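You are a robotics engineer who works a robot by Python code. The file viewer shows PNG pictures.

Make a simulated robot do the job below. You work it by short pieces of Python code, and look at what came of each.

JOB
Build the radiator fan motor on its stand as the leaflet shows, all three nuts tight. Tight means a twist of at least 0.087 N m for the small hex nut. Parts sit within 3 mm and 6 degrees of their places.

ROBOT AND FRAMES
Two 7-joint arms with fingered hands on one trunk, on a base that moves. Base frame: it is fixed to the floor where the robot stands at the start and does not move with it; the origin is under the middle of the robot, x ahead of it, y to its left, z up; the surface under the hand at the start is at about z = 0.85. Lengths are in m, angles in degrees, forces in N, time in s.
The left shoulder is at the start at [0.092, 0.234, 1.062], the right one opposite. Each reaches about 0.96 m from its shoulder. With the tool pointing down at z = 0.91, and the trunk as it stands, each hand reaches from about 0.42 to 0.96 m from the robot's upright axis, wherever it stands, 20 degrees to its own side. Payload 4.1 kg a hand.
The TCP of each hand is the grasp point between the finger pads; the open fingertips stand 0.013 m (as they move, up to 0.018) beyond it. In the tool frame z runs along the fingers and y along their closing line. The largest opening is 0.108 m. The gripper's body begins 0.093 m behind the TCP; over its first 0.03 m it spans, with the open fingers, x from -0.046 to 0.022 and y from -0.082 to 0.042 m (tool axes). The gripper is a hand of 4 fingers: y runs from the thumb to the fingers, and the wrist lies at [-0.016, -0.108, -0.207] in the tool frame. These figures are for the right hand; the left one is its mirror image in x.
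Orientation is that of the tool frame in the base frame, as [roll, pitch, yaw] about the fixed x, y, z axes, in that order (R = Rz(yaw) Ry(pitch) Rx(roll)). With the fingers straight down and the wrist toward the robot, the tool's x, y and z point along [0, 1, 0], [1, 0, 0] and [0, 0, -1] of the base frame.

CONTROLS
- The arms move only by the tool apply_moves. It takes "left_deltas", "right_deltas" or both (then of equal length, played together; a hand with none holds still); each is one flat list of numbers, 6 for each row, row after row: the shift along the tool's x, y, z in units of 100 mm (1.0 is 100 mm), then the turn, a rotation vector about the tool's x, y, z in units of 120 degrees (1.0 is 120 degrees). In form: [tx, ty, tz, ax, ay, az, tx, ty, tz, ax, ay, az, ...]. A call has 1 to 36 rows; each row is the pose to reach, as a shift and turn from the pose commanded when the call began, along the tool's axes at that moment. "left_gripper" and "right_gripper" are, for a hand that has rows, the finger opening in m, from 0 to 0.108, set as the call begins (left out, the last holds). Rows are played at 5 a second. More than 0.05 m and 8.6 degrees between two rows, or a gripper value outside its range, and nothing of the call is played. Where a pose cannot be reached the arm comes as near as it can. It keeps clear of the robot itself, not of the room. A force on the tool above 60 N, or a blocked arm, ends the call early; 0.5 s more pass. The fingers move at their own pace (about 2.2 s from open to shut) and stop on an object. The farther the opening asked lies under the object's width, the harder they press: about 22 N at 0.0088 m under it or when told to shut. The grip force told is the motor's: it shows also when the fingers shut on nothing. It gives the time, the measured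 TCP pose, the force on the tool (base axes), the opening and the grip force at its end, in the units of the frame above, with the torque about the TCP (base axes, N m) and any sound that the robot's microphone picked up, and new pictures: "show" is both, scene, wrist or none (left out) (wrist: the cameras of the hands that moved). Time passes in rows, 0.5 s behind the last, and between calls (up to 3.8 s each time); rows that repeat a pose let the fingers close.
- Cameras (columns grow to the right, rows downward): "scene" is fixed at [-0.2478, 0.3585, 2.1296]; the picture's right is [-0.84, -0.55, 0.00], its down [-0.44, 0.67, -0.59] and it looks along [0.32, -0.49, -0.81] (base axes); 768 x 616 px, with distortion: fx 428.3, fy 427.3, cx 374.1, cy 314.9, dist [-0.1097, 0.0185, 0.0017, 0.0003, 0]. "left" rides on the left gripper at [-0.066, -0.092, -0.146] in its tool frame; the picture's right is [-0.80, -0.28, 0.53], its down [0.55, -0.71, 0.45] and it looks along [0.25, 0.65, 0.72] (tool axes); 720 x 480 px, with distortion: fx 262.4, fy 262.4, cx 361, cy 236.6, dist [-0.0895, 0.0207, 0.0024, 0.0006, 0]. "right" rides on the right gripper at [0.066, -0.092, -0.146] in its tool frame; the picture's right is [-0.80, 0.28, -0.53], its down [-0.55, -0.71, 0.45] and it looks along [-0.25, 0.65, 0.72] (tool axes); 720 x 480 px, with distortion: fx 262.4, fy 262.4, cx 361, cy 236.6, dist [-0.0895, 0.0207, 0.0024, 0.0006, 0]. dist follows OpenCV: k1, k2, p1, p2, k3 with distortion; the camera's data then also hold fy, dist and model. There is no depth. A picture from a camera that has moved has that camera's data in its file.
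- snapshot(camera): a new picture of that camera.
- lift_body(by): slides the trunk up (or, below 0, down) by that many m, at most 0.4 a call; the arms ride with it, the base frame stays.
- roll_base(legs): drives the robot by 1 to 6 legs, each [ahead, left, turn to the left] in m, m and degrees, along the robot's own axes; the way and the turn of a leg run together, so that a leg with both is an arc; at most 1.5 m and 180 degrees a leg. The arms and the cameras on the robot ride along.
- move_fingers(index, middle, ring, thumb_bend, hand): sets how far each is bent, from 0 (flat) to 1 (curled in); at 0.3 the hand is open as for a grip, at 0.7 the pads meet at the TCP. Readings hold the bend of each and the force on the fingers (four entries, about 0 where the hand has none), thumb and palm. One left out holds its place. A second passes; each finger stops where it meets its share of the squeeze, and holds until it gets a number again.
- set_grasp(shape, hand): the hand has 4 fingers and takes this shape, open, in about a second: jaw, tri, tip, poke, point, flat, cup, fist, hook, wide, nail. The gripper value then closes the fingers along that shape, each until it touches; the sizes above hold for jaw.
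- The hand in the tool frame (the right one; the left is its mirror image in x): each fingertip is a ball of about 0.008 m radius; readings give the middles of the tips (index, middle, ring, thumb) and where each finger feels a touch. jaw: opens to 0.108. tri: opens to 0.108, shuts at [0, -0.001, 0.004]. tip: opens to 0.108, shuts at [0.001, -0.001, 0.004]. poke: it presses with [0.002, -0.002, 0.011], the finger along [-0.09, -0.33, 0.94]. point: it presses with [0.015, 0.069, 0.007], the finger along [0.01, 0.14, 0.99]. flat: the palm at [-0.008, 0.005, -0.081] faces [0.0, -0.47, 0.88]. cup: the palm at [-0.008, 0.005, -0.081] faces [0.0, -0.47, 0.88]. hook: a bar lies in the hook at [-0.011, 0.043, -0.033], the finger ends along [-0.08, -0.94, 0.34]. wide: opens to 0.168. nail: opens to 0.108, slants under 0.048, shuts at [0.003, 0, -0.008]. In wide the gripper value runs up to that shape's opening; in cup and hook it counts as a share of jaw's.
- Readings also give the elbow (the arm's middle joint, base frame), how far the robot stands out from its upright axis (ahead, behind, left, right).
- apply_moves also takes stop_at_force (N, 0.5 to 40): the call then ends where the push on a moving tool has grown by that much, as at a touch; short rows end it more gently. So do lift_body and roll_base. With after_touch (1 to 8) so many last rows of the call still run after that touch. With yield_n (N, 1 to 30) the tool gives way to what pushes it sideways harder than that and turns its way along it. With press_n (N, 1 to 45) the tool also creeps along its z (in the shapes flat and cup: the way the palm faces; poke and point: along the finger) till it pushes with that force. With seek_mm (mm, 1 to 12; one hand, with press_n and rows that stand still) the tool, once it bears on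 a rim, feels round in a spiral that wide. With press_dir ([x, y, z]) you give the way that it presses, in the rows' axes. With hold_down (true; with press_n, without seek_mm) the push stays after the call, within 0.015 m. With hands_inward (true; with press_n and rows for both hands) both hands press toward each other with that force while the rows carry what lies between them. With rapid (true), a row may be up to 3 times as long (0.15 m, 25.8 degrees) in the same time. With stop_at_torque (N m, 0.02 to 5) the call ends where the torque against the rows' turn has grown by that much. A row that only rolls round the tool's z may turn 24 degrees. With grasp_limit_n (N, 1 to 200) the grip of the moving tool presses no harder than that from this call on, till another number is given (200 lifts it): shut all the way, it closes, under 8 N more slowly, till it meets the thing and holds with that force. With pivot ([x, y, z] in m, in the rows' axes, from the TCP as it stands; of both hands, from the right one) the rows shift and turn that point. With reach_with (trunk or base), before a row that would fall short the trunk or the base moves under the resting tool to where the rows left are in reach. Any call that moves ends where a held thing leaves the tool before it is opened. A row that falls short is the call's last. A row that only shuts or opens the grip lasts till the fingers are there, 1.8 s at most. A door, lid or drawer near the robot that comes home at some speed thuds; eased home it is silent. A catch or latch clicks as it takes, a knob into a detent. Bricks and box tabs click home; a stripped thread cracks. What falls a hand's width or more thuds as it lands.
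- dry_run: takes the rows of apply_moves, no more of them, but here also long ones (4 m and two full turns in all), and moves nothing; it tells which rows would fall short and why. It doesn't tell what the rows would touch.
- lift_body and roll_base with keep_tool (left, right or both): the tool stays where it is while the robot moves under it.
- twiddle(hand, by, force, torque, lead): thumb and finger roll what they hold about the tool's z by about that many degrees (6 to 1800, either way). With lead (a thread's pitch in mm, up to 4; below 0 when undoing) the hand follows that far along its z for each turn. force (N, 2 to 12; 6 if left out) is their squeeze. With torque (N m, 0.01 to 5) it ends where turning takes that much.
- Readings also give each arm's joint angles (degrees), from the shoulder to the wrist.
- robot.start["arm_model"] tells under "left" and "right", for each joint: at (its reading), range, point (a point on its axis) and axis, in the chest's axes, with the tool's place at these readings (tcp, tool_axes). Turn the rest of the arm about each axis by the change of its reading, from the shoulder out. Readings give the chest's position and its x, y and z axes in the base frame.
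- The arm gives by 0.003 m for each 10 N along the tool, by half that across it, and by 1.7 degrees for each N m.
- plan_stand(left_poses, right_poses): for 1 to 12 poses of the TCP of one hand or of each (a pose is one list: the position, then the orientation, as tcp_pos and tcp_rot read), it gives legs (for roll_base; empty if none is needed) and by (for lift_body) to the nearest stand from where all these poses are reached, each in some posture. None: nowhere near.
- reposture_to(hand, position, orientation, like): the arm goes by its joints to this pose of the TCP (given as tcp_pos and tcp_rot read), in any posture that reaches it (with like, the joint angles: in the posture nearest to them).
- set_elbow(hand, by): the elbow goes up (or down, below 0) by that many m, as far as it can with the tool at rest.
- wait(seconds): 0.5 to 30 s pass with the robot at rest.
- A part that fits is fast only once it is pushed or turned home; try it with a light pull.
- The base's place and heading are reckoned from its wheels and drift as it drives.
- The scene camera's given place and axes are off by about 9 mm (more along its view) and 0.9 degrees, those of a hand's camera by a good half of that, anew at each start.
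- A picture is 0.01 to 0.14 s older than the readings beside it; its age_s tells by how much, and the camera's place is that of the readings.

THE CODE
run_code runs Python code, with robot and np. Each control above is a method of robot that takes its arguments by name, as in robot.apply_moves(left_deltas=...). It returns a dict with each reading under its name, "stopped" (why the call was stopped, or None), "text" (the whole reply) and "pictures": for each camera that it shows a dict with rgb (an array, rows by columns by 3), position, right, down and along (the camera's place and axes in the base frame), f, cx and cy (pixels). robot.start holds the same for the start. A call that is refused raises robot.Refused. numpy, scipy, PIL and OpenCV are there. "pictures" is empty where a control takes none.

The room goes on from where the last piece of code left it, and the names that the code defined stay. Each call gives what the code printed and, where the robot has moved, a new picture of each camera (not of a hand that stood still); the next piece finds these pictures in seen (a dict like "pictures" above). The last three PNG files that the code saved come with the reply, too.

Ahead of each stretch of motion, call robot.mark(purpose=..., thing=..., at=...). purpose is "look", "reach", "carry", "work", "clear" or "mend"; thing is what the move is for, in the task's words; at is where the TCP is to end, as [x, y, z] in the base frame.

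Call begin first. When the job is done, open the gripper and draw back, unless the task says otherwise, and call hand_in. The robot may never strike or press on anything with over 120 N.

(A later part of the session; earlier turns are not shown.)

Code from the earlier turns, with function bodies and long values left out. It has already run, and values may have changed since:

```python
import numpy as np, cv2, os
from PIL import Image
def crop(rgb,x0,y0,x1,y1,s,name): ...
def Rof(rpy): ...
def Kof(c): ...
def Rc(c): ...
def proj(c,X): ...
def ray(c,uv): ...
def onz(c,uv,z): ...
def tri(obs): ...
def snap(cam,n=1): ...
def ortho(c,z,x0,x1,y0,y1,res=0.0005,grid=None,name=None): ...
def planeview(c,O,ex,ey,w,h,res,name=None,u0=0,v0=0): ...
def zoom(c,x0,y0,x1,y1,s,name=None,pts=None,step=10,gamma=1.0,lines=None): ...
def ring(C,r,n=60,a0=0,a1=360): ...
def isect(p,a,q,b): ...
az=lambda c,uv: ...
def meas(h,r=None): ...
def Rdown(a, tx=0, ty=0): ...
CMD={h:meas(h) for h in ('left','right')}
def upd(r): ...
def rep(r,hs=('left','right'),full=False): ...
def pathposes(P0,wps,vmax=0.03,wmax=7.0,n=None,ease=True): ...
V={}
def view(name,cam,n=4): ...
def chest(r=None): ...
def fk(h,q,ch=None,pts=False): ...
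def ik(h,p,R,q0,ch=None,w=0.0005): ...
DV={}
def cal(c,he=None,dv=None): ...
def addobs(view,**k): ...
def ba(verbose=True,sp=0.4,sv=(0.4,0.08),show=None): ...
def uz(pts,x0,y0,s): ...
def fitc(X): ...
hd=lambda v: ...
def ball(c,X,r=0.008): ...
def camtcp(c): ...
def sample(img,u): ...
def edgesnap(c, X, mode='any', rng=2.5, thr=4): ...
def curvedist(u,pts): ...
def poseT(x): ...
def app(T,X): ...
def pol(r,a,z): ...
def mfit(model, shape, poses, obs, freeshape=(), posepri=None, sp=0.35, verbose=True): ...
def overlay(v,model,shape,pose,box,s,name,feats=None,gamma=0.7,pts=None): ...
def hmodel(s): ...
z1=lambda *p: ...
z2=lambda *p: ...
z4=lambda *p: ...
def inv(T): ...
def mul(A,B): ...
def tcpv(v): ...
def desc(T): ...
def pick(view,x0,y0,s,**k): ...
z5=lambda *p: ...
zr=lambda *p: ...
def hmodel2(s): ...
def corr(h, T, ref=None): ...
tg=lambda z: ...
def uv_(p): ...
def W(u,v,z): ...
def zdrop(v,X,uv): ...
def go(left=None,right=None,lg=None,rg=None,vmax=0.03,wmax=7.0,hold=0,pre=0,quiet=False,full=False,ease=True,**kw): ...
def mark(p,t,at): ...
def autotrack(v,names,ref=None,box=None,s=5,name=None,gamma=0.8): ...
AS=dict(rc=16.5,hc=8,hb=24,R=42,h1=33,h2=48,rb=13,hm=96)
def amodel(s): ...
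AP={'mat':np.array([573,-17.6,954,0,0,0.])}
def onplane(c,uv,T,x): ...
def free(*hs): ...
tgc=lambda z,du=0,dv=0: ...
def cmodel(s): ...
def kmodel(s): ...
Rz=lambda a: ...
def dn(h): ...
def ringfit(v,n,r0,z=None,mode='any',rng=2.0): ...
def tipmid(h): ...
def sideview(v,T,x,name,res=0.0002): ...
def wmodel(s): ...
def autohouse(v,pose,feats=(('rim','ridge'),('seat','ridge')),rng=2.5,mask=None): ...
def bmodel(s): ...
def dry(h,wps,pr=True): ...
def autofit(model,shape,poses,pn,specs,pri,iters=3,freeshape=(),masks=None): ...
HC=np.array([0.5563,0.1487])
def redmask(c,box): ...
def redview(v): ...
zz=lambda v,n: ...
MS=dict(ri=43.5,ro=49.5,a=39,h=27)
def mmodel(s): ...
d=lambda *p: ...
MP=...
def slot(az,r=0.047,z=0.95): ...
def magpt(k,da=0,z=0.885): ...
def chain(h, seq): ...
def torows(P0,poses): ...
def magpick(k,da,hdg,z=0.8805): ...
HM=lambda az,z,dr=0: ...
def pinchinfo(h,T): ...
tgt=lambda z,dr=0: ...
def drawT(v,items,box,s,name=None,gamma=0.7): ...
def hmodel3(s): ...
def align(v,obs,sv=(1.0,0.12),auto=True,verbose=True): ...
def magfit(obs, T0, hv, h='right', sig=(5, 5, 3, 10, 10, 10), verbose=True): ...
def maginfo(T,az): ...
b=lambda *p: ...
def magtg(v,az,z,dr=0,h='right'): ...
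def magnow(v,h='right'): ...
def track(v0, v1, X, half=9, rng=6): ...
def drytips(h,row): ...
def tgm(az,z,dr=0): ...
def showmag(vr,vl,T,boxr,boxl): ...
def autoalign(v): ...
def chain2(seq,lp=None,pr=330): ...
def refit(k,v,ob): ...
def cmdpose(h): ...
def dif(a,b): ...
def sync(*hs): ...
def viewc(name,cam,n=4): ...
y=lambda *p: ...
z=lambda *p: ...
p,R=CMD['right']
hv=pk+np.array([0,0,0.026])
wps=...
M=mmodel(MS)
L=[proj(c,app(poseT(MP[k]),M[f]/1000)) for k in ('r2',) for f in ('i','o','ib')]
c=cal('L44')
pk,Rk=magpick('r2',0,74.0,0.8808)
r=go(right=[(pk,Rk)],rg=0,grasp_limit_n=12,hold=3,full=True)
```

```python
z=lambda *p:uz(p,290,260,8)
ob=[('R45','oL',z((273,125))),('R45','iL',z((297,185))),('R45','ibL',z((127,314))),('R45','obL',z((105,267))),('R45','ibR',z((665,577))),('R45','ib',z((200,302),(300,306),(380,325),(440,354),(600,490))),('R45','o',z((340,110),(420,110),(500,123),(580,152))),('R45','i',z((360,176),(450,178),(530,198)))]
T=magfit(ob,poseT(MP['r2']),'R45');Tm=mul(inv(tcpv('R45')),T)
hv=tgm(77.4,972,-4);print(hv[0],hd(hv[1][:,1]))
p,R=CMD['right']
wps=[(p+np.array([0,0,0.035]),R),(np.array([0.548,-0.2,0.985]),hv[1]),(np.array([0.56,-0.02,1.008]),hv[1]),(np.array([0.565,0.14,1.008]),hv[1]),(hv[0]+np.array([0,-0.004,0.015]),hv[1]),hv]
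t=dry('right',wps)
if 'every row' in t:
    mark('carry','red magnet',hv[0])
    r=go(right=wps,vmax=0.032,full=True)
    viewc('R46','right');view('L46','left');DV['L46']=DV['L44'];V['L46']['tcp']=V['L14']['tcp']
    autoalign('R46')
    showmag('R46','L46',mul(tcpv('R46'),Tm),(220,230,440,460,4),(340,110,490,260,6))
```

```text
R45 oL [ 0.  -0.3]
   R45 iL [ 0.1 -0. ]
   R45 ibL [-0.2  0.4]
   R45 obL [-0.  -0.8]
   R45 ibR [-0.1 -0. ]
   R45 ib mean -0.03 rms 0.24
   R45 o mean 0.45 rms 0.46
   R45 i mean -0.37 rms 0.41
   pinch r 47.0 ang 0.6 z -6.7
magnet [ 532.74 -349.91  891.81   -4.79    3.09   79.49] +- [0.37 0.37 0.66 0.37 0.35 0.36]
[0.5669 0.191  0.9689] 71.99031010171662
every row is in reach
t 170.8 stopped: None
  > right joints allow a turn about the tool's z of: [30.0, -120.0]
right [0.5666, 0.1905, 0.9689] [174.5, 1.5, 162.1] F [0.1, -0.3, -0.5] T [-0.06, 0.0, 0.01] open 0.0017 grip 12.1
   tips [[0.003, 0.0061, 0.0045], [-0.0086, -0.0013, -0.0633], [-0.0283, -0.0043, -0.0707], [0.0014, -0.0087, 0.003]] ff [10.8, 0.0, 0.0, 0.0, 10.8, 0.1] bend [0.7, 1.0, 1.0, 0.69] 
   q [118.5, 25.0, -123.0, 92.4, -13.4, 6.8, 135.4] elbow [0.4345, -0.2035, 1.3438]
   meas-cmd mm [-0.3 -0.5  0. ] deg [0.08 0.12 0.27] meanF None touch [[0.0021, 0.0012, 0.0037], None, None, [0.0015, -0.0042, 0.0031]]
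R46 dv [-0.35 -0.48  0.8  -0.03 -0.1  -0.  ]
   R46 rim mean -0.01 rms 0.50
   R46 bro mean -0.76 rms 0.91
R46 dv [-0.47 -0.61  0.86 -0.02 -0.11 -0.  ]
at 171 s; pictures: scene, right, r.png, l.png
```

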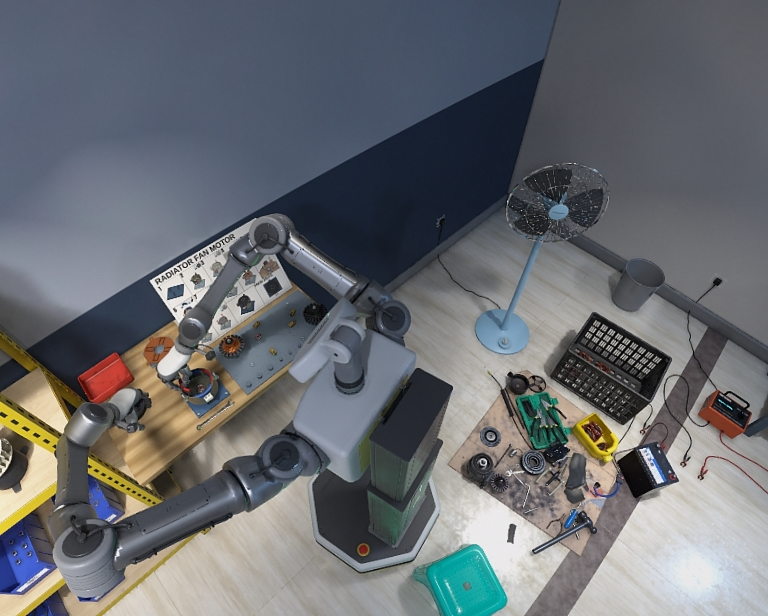

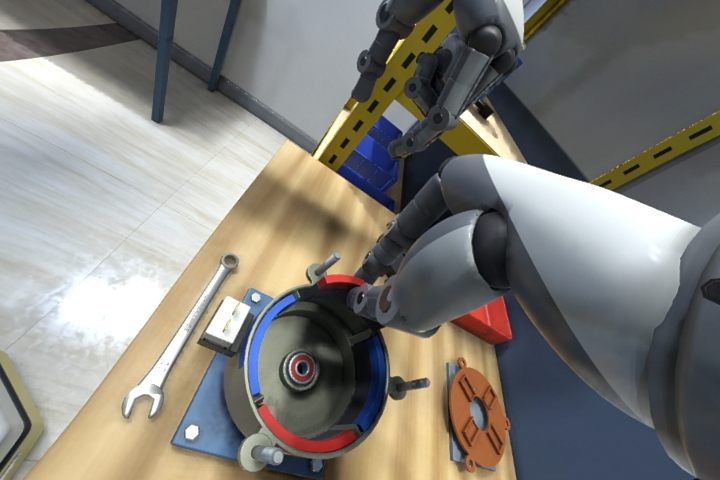

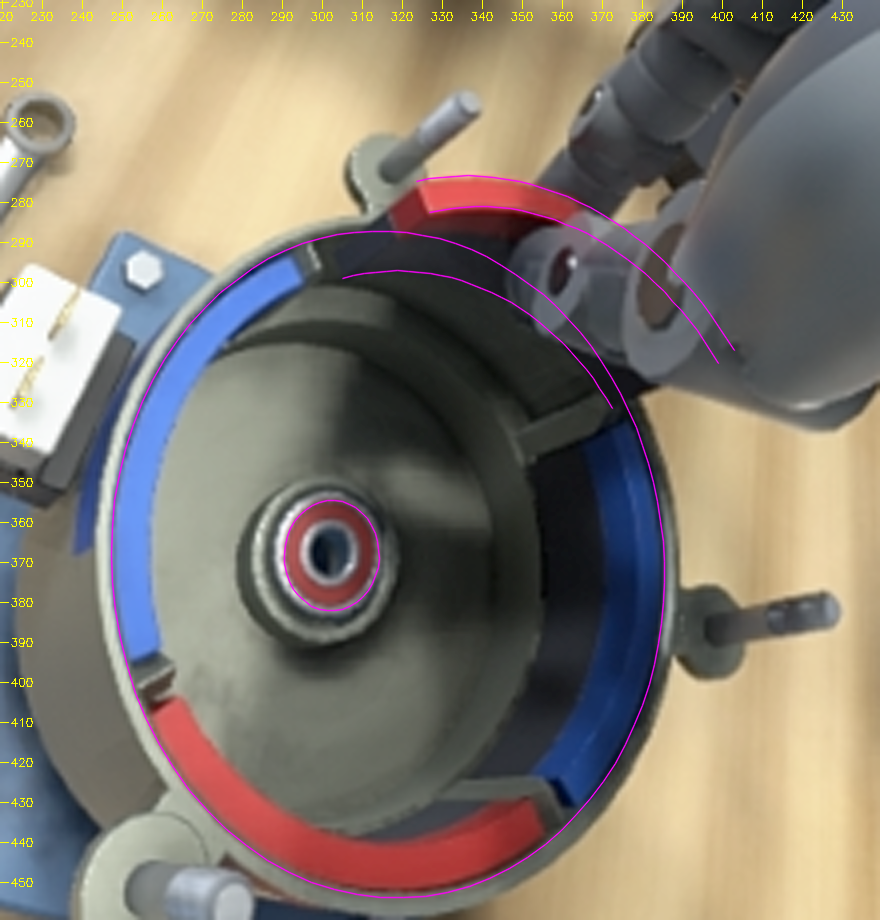

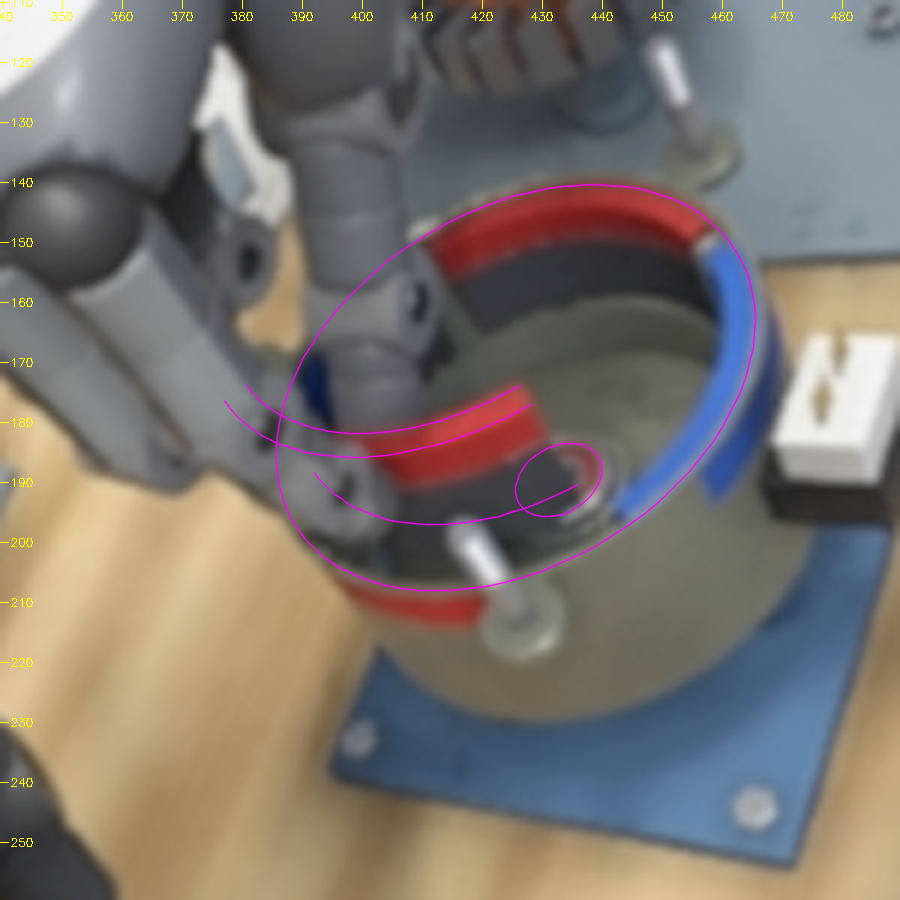

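```python
maginfo(mul(tcpv('R46'),Tm),77.4)
wps=[magtg('R46',77.4,z_,dr) for z_,dr in ((968.5,-1.0),(962.5,-0.7),(951,-0.3))]
mark('carry','red magnet',wps[-1][0])
r=go(right=wps,vmax=0.003,stop_at_force=4,full=True)
view('R47','right')
zoom(V['R47'],220,230,440,460,4,'a.png',gamma=0.7)
if not r['stopped']:
    p,R=CMD['right'];tp=p+np.array([0,0,0.004])
    mark('clear','red magnet',tp)
    r=go(right=[(tp,R)],rg=0.016,pre=2,full=True)
    viewc('R48','right');view('L48','left');DV['L48']=DV['L44'];V['L48']['tcp']=V['L14']['tcp']
    autoalign('R48')
    showmag('R48','L48',HM(77.4,936.7),(220,230,440,470,4),(340,110,490,260,6))
```

```text
obL r 46.2 ang 44.5 z 943.6
   obR r 45.8 ang -44.1 z 943.7
   ibL r 41.1 ang 45.0 z 943.6
   ibR r 40.7 ang -44.5 z 943.7
   mid r 44.8
t 173.3 stopped: None
  > right joints allow a turn about the tool's z of: [30.0, -110.0]
right [0.5689, 0.1956, 0.9469] [174.5, 1.5, 162.1] F [0.8, 0.3, 0.1] T [0.0, -0.01, 0.03] open 0.0017 grip 12.1
   tips [[0.003, 0.0061, 0.0045], [-0.0086, -0.0013, -0.0633], [-0.0283, -0.0043, -0.0707], [0.0014, -0.0087, 0.003]] ff [11.3, 0.1, 0.0, 0.0, 11.1, 0.1] bend [0.7, 1.0, 1.0, 0.69] 
   q [116.4, 23.4, -123.2, 91.4, -13.4, 5.2, 134.6] elbow [0.44, -0.1989, 1.3296]
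   meas-cmd mm [ 0.8  0.4 -0.1] deg [0.07 0.01 0.27] meanF None touch [[0.0016, 0.0007, 0.0041], None, None, [0.0023, -0.0031, 0.0032]]
t 175.2 stopped: None
  > right joints allow a turn about the tool's z of: [30.0, -110.0]
right [0.5687, 0.1961, 0.9502] [174.6, 1.5, 162.2] F [0.0, 0.2, -0.2] T [0.01, 0.04, 0.0] open 0.017 grip 0.0
   tips [[0.0013, 0.0162, 0.0042], [-0.0093, -0.0038, -0.0527], [-0.027, -0.0083, -0.0605], [-0.0004, -0.0159, 0.0031]] ff [0.1, 0.0, 0.1, 0.0, 0.1, 0.0] bend [0.64, 0.94, 0.95, 0.64] 
   q [116.7, 23.5, -123.1, 91.3, -13.3, 5.6, 134.5] elbow [0.4386, -0.2003, 1.331]
   meas-cmd mm [ 0.6  0.9 -0.8] deg [-0.03  0.05  0.36] meanF None touch None
R48 dv [ 0.08 -0.55  0.42 -0.   -0.13  0.  ]
   R48 rim mean 0.02 rms 0.62
   R48 bro mean -0.56 rms 0.80
R48 dv [ 0.02 -0.73  0.59 -0.01 -0.12  0.01]
at 175 s; pictures: scene, right, a.png, r.png, l.png
```

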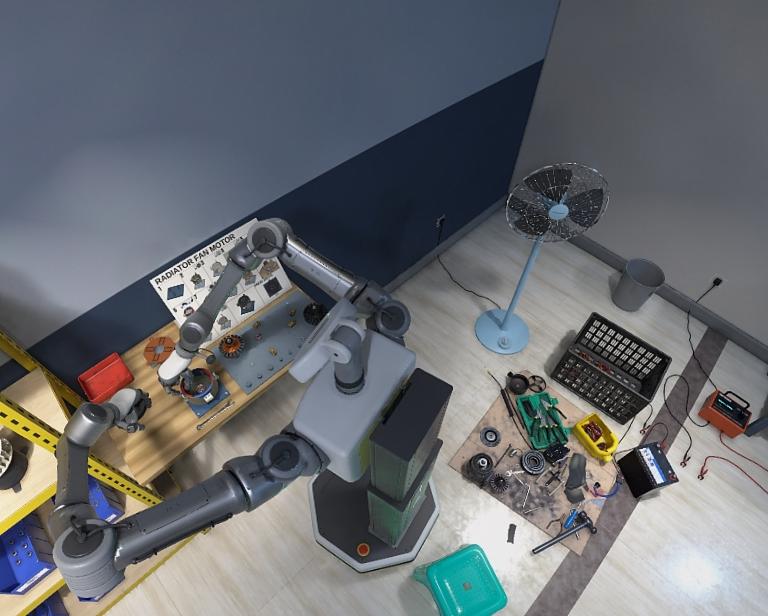

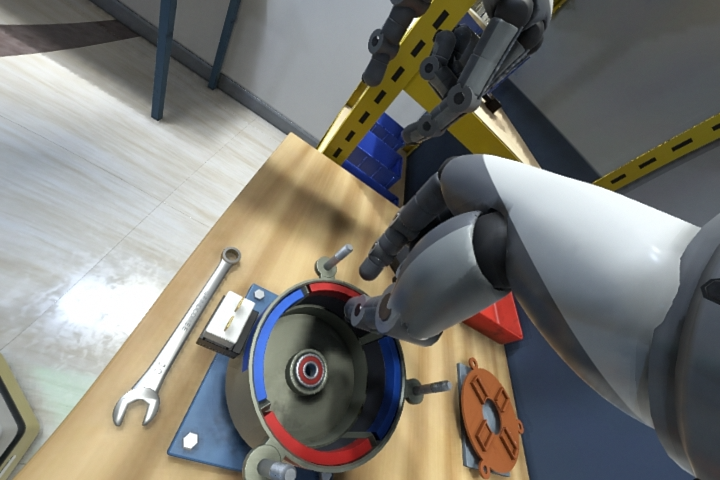

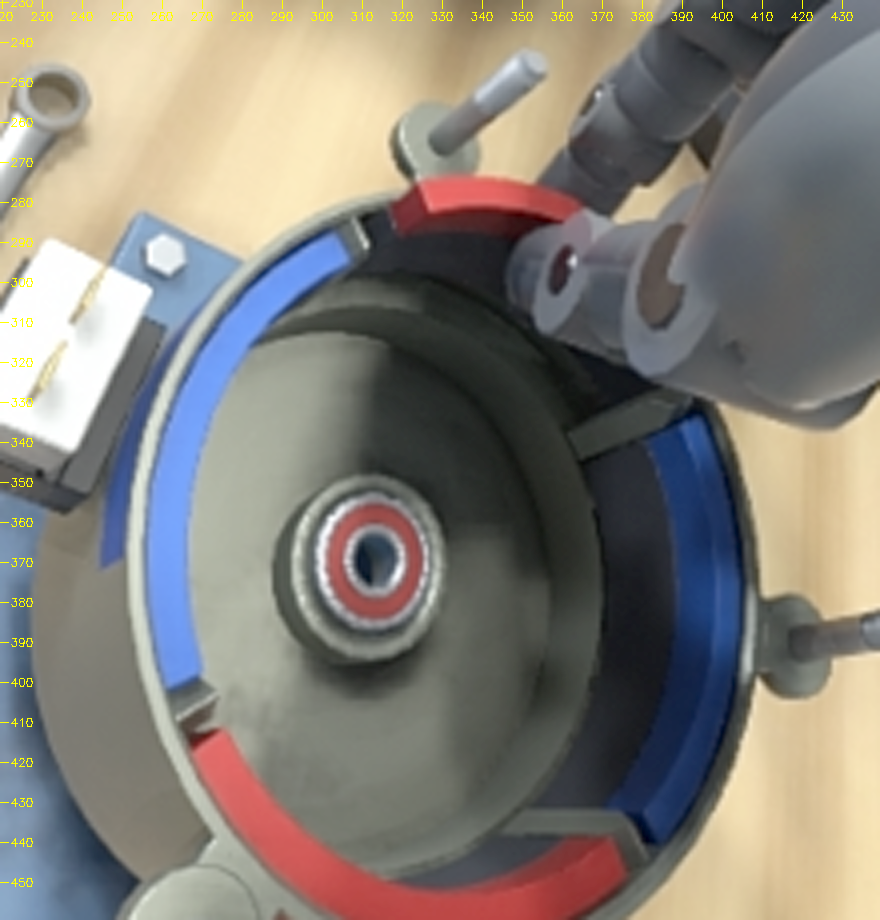

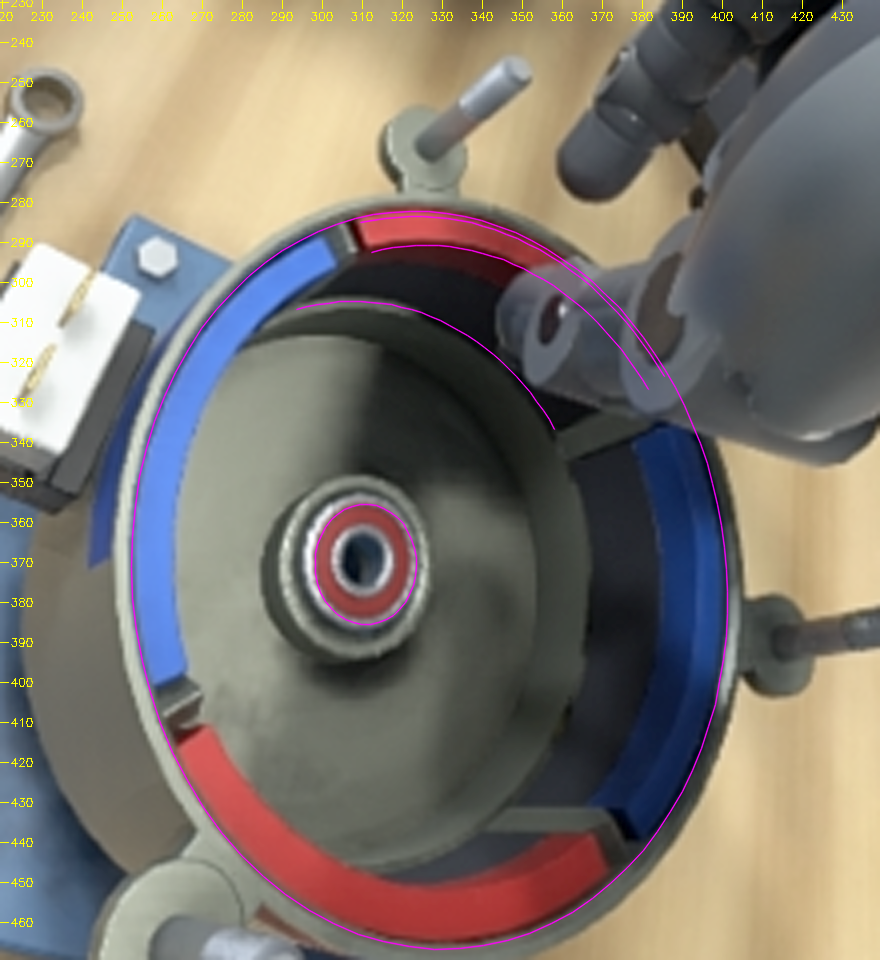

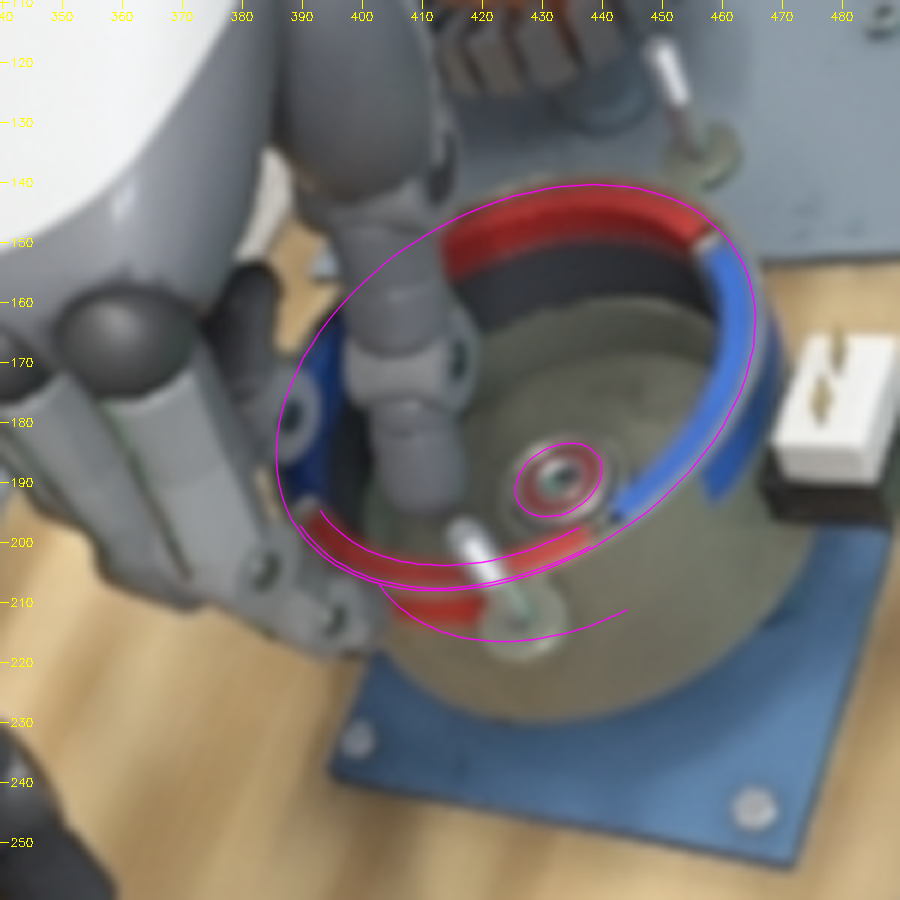

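```python
print(AS,AP)
ims=[]
for v,box in (('R41',(0,150,170,340)),('R40',(190,0,360,190)),('R45',(330,20,500,210))):
    ims.append(drawT(v,[(amodel,AS,poseT(AP['mat']),list(amodel(AS).keys()))],box,4,gamma=0.8))
Image.fromarray(np.hstack(ims)).save('a.png')
zoom(V['R39'],190,10,340,160,6,'b.png',gamma=0.7);
```

```text
{'rc': np.float64(16.86777588659984), 'hc': np.float64(8.607943218735246), 'hb': np.float64(24.964202451635312), 'R': np.float64(42.22810139857269), 'h1': np.float64(33.091435819711535), 'h2': np.float64(50.5277006084531), 'rb': np.float64(13.002684238606546), 'hm': np.float64(96.82562627569324)} {'mat': array([573.2301, -18.0122, 954.5238,  -0.4388,   0.0107,  -0.    ])}
at 175 s; pictures: b.png
```

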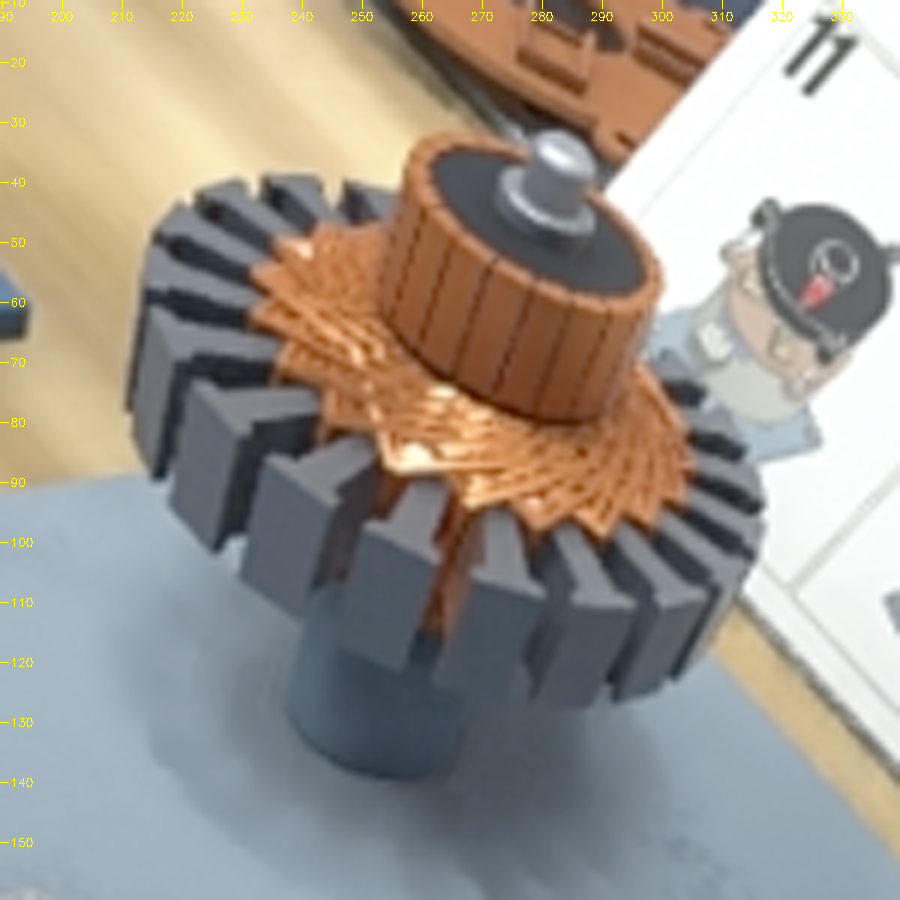

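View a.png

```text
The path a.png is not an absolute path, it should start with `/`. Maybe you meant /a.png?
```

```python
Image.fromarray(np.hstack(ims)).resize((1530,570),Image.LANCZOS).save('c.png')
```

```text
at 175 s; pictures: c.png
```

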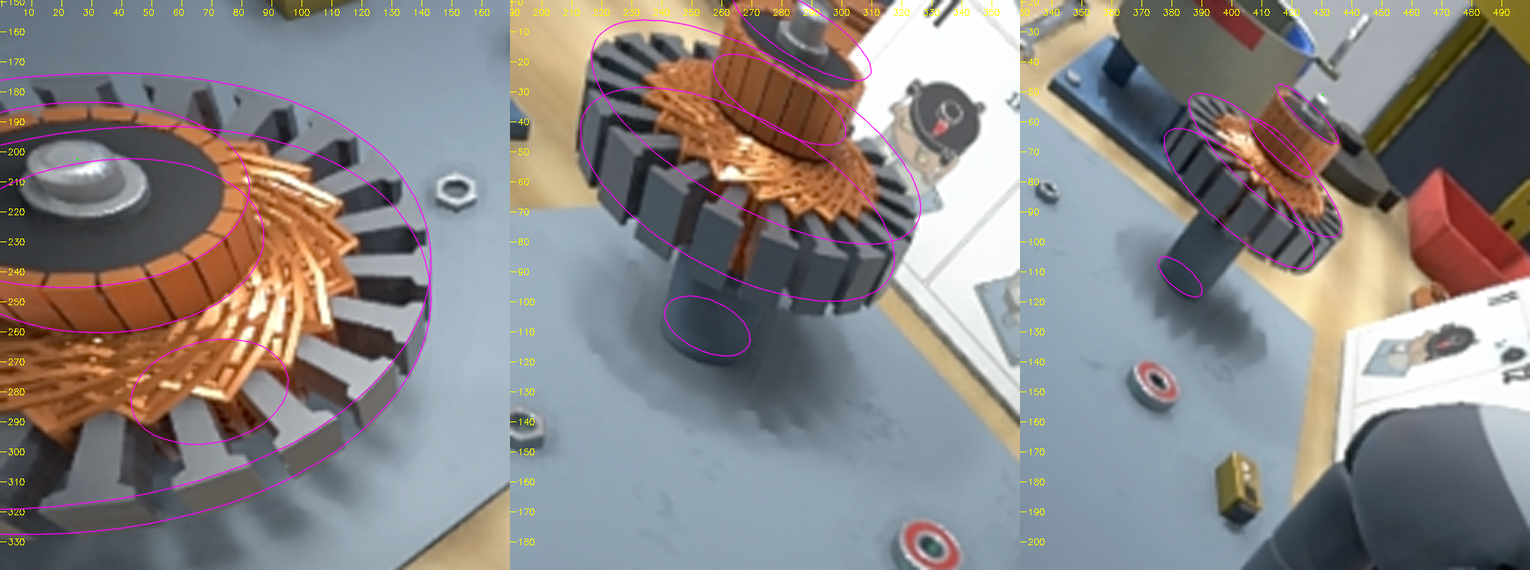

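```python
p,R=CMD['right'];hv=np.array([0.5735,-0.018,0.975])
wps=[(p+np.array([0,-0.003,0.04]),Rdown(80)),(np.array([0.57,0.06,0.995]),Rdown(115)),(hv,Rdown(135))]
dry('right',wps+[(hv-[0,0,0.035],Rdown(135)),(hv+[0,0,0.07],Rdown(135)),(np.r_[HC,1.04],Rdown(135)),(np.r_[HC,0.95],Rdown(135))])
mark('reach','copper armature',hv)
r=go(right=wps,rg=0.05,vmax=0.035,wmax=8,full=True)
r=upd(robot.set_grasp(shape='tri',hand='right'));rep(r,('right',),True)
viewc('R49','right');view('L49','left');DV['L49']=DV['L44'];V['L49']['tcp']=V['L14']['tcp'];autoalign('L49')
drawT('R49',[(amodel,AS,poseT(AP['mat']),list(amodel(AS).keys()))],(250,220,450,400),5,'a.png',gamma=0.8)
drawT('L49',[(amodel,AS,poseT(AP['mat']),list(amodel(AS).keys()))],(360,50,500,230),5,'b.png',gamma=0.8);
```

```text
every row is in reach
t 177.7 stopped: None
  > right joints allow a turn about the tool's z of: [90.0, -280.0]
right [0.5751, -0.0203, 0.9759] [179.9, 0.2, -135.1] F [-0.3, -0.6, 0.8] T [0.0, -0.01, 0.02] open 0.0493 grip 0.0
   tips [[-0.0002, 0.0315, 0.0043], [-0.0089, -0.0037, -0.0514], [-0.027, -0.0083, -0.0605], [-0.0029, -0.0333, 0.0029]] ff [0.1, 0.0, 0.0, 0.0, 0.1, 0.1] bend [0.51, 0.93, 0.95, 0.52] 
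   q [101.3, 41.2, -108.4, 76.6, -24.9, 70.5, 76.0] elbow [0.4468, -0.3321, 1.268]
   meas-cmd mm [ 1.6 -2.3  0.9] deg [ 0.21 -0.07 -0.1 ] meanF None touch None
t 178.6 stopped: None
right [0.5749, -0.0193, 0.9764] [-180.0, 0.1, -135.2] F [0.7, 0.2, -0.4] T [0.02, 0.02, 0.01] open 0.1031 grip 0.0
   tips [[0.0086, 0.0614, 0.004], [-0.0104, 0.0581, 0.0046], [-0.027, -0.0083, -0.0605], [-0.0075, -0.0614, 0.0021]] ff [0.1, 0.0, 0.1, 0.0, 0.1, 0.0] bend [0.3, 0.33, 0.95, 0.3] 
   q [101.4, 41.0, -108.5, 76.4, -24.8, 70.6, 76.2] elbow [0.4516, -0.3336, 1.2671]
L49 dv [-0.33 -0.15 -0.89 -0.01 -0.1  -0.01]
   L49 rim mean -0.11 rms 0.72
   L49 bro mean -0.13 rms 0.46
L49 dv [-0.38  0.33 -0.69 -0.05 -0.08 -0.02]
at 179 s; pictures: scene, right, a.png, b.png
```

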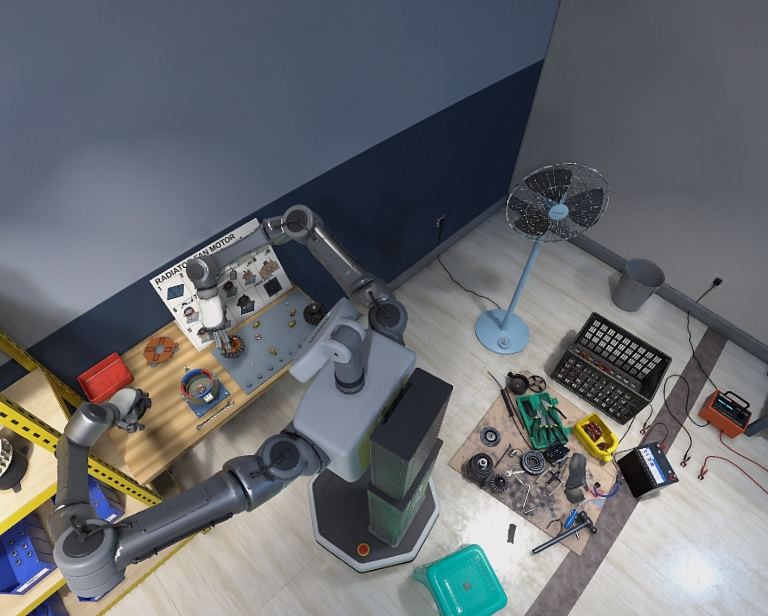

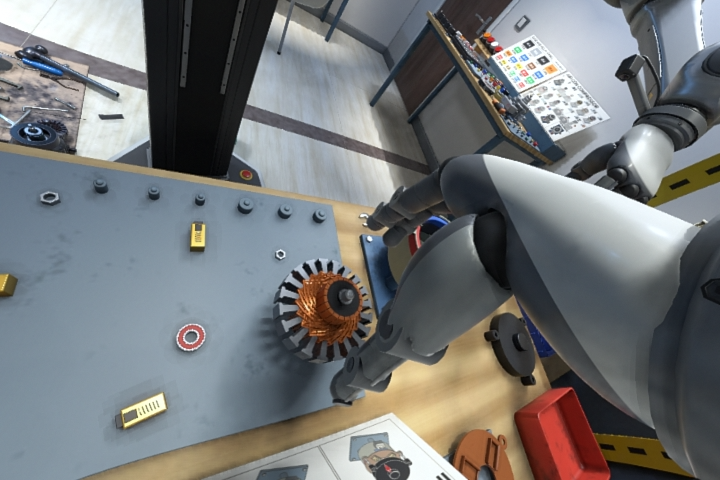

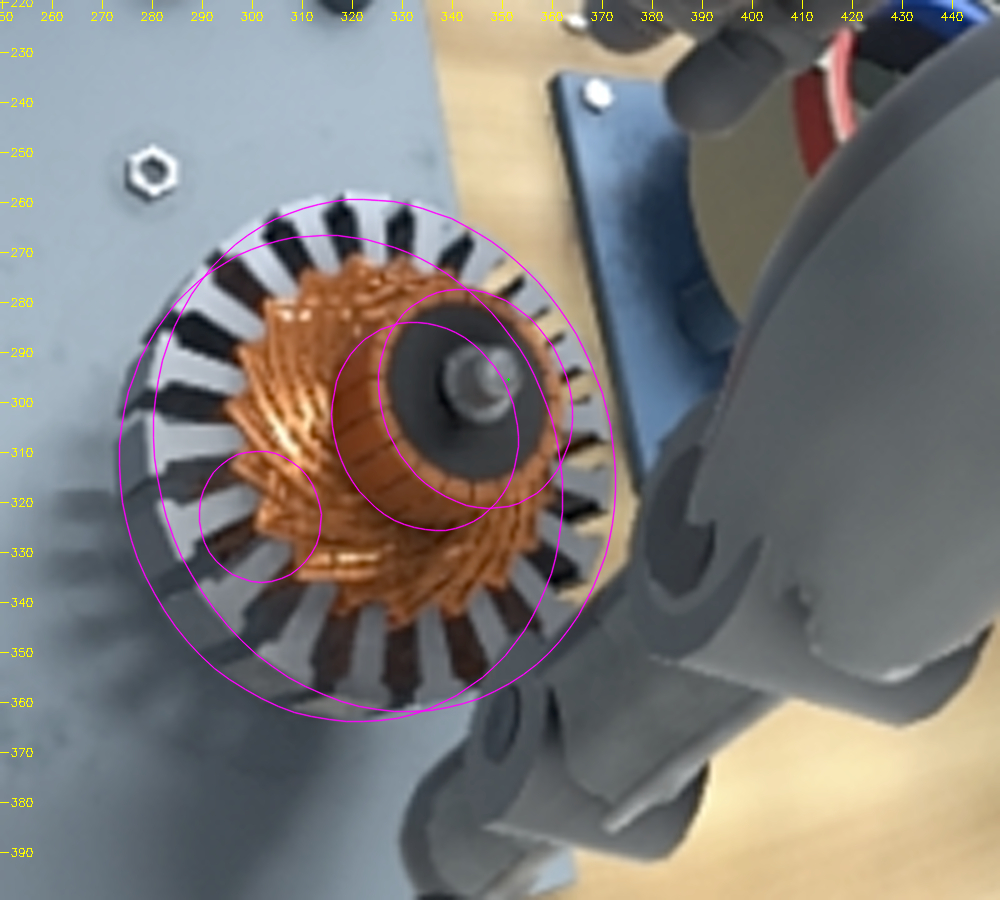

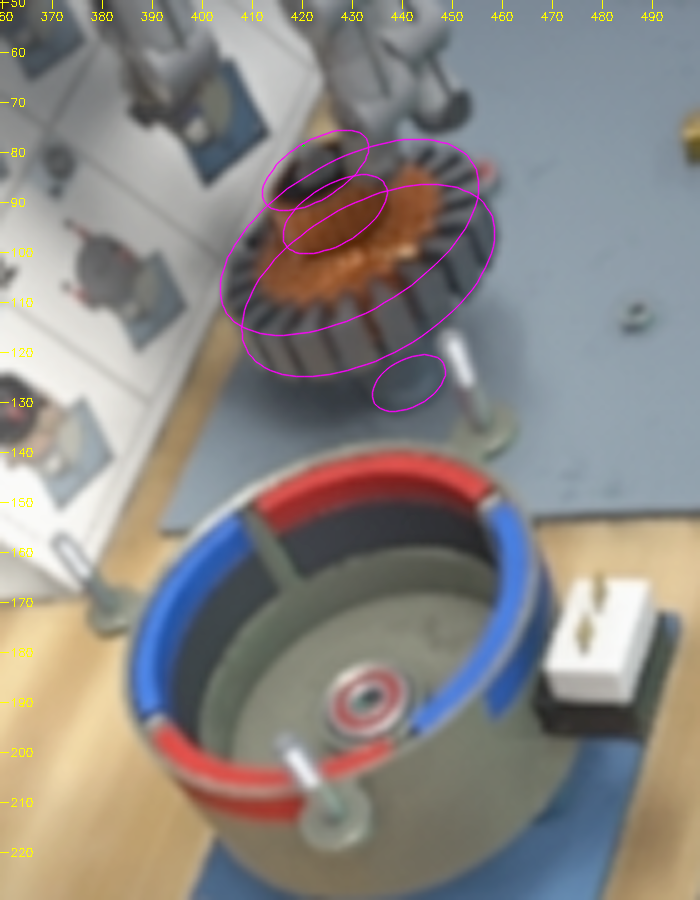

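```python
AP['mat'][2]=952.8
specs=[('R41','com','any',3,12),('R43','com','any',3,12),('R41','lam','any',3,12),('R43','lam','any',3,12),('R49','com','any',2.5,12),('R49','lam','any',2.5,10),('L49','com','any',2,8),('R44','com','any',2,8),('R45','com','any',2,8),('R44','lam','any',2,8),('L49','lam','any',2,8)]
autofit(amodel,AS,AP,'mat',specs,(AP['mat'].copy(),[3,3,3,0.7,0.7,0.01]),freeshape=('rc','R','h1'))
ims=[]
for v,box in (('R41',(0,160,170,330)),('R49',(240,230,410,400)),('R44',(330,10,500,180))):
    ims.append(drawT(v,[(amodel,AS,poseT(AP['mat']),['top','com','lam','base'])],box,3,gamma=0.8))
Image.fromarray(np.hstack(ims)).save('a.png')
```

```text
R41 com 31 mean 0.28 rms 0.53
   R43 com 24 mean 0.15 rms 0.63
   R41 lam 23 mean 0.26 rms 0.61
   R43 lam 24 mean -0.21 rms 0.77
   R49 com 28 mean -0.36 rms 0.72
   R49 lam 54 mean -0.14 rms 0.71
   L49 com 38 mean -0.84 rms 0.93
   R44 com 53 mean -0.21 rms 0.63
   R45 com 48 mean 0.05 rms 0.61
   R44 lam 57 mean 0.09 rms 0.64
   L49 lam 46 mean -0.20 rms 0.55
{'rc': '16.39+-0.05', 'R': '41.86+-0.06', 'h1': '34.02+-0.15'}
mat [573.1  -18.12 953.77  -0.37  -0.4   -0.  ] +- [0.09 0.07 0.08 0.17 0.17 0.01]
at 179 s; pictures: a.png
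```

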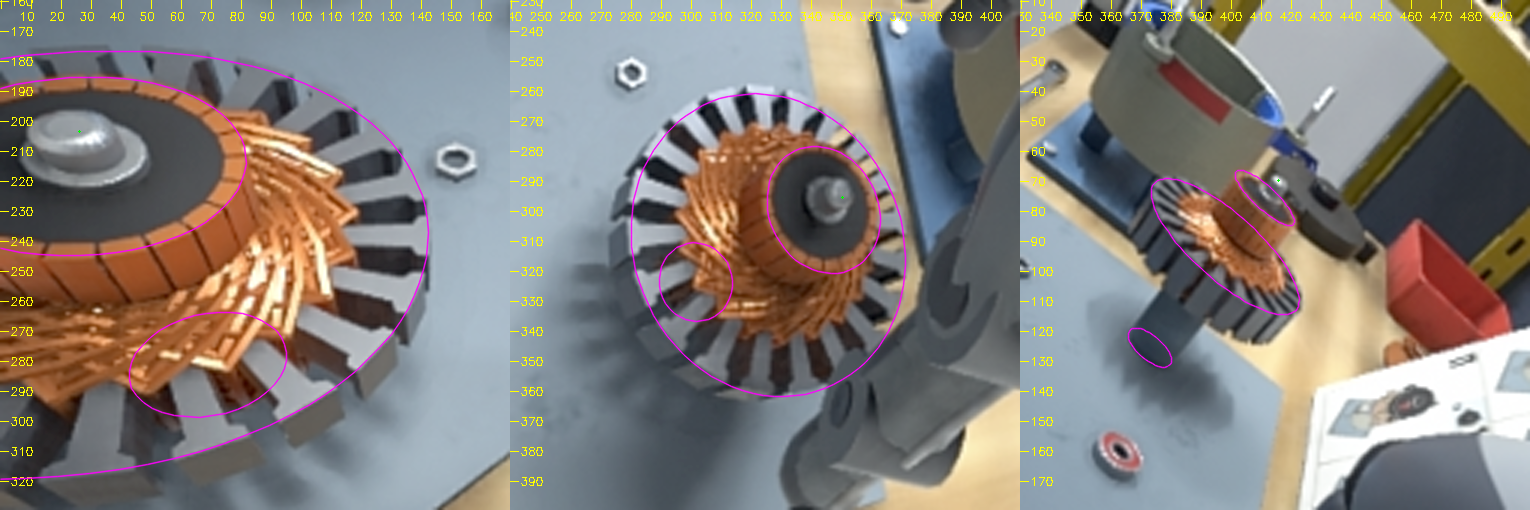

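```python
R=Rdown(135);ax=np.array([0.5731,-0.0181,0.9385]);pk=ax-R@np.array([-0.001,0,0.0035])+np.array([-0.0007,0.0007,-0.0004])
mark('reach','copper armature',pk)
r=go(right=[(pk,R)],rg=0.052,vmax=0.008,full=True,pre=1)
r=go(right=[(pk,R)],rg=0.0,grasp_limit_n=20,hold=4,full=True)
viewc('R50','right');view('L50','left');DV['L50']=DV['L49'];V['L50']['tcp']=V['L14']['tcp']
drawT('R50',[(amodel,AS,poseT(AP['mat']),['top','com','lam'])],(250,200,450,380),5,'a.png',gamma=0.8)
drawT('L50',[(amodel,AS,poseT(AP['mat']),['top','com','lam'])],(380,40,490,140),8,'b.png',gamma=0.8);
```

```text
t 181.6 stopped: None
  > right joints allow a turn about the tool's z of: [90.0, -270.0]
right [0.5734, -0.0181, 0.9408] [179.9, -0.1, -135.3] F [0.2, 0.2, -0.6] T [-0.01, -0.01, 0.0] open 0.0524 grip 0.1
   tips [[0.0093, 0.0337, 0.0039], [-0.01, 0.0345, 0.0035], [-0.027, -0.0077, -0.0587], [-0.0033, -0.0337, 0.003]] ff [0.1, 0.0, 0.0, 0.0, 0.0, 0.0] bend [0.51, 0.51, 0.95, 0.5] 
   q [98.6, 39.9, -109.0, 76.5, -26.1, 68.0, 75.2] elbow [0.4549, -0.3346, 1.2499]
   meas-cmd mm [ 1.7  0.  -0.8] deg [ 0.    0.14 -0.3 ] meanF None touch None
t 184.3 stopped: None
  > right joints allow a turn about the tool's z of: [90.0, -270.0]
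right [0.573, -0.0182, 0.9411] [-180.0, 0.0, -135.3] F [1.4, 0.9, -1.0] T [0.0, -0.04, 0.02] open 0.0241 grip 19.2
   tips [[0.0093, 0.0193, 0.0044], [-0.0101, 0.0189, 0.004], [-0.0263, -0.0047, -0.0713], [-0.0011, -0.0229, 0.0024]] ff [9.0, 9.1, 0.0, 0.1, 19.9, 0.1] bend [0.62, 0.62, 1.0, 0.59] 
   q [98.7, 40.0, -108.9, 76.7, -26.1, 67.9, 75.3] elbow [0.4562, -0.3346, 1.2463]
   meas-cmd mm [ 1.3 -0.1 -0.5] deg [-0.  -0.  -0.3] meanF [0.31, 0.02, 0.04] touch [[0.0084, 0.0136, 0.0041], [-0.008, 0.0139, 0.0041], None, [-0.0004, -0.0168, 0.0029]]
at 184 s; pictures: scene, right, a.png, b.png
```

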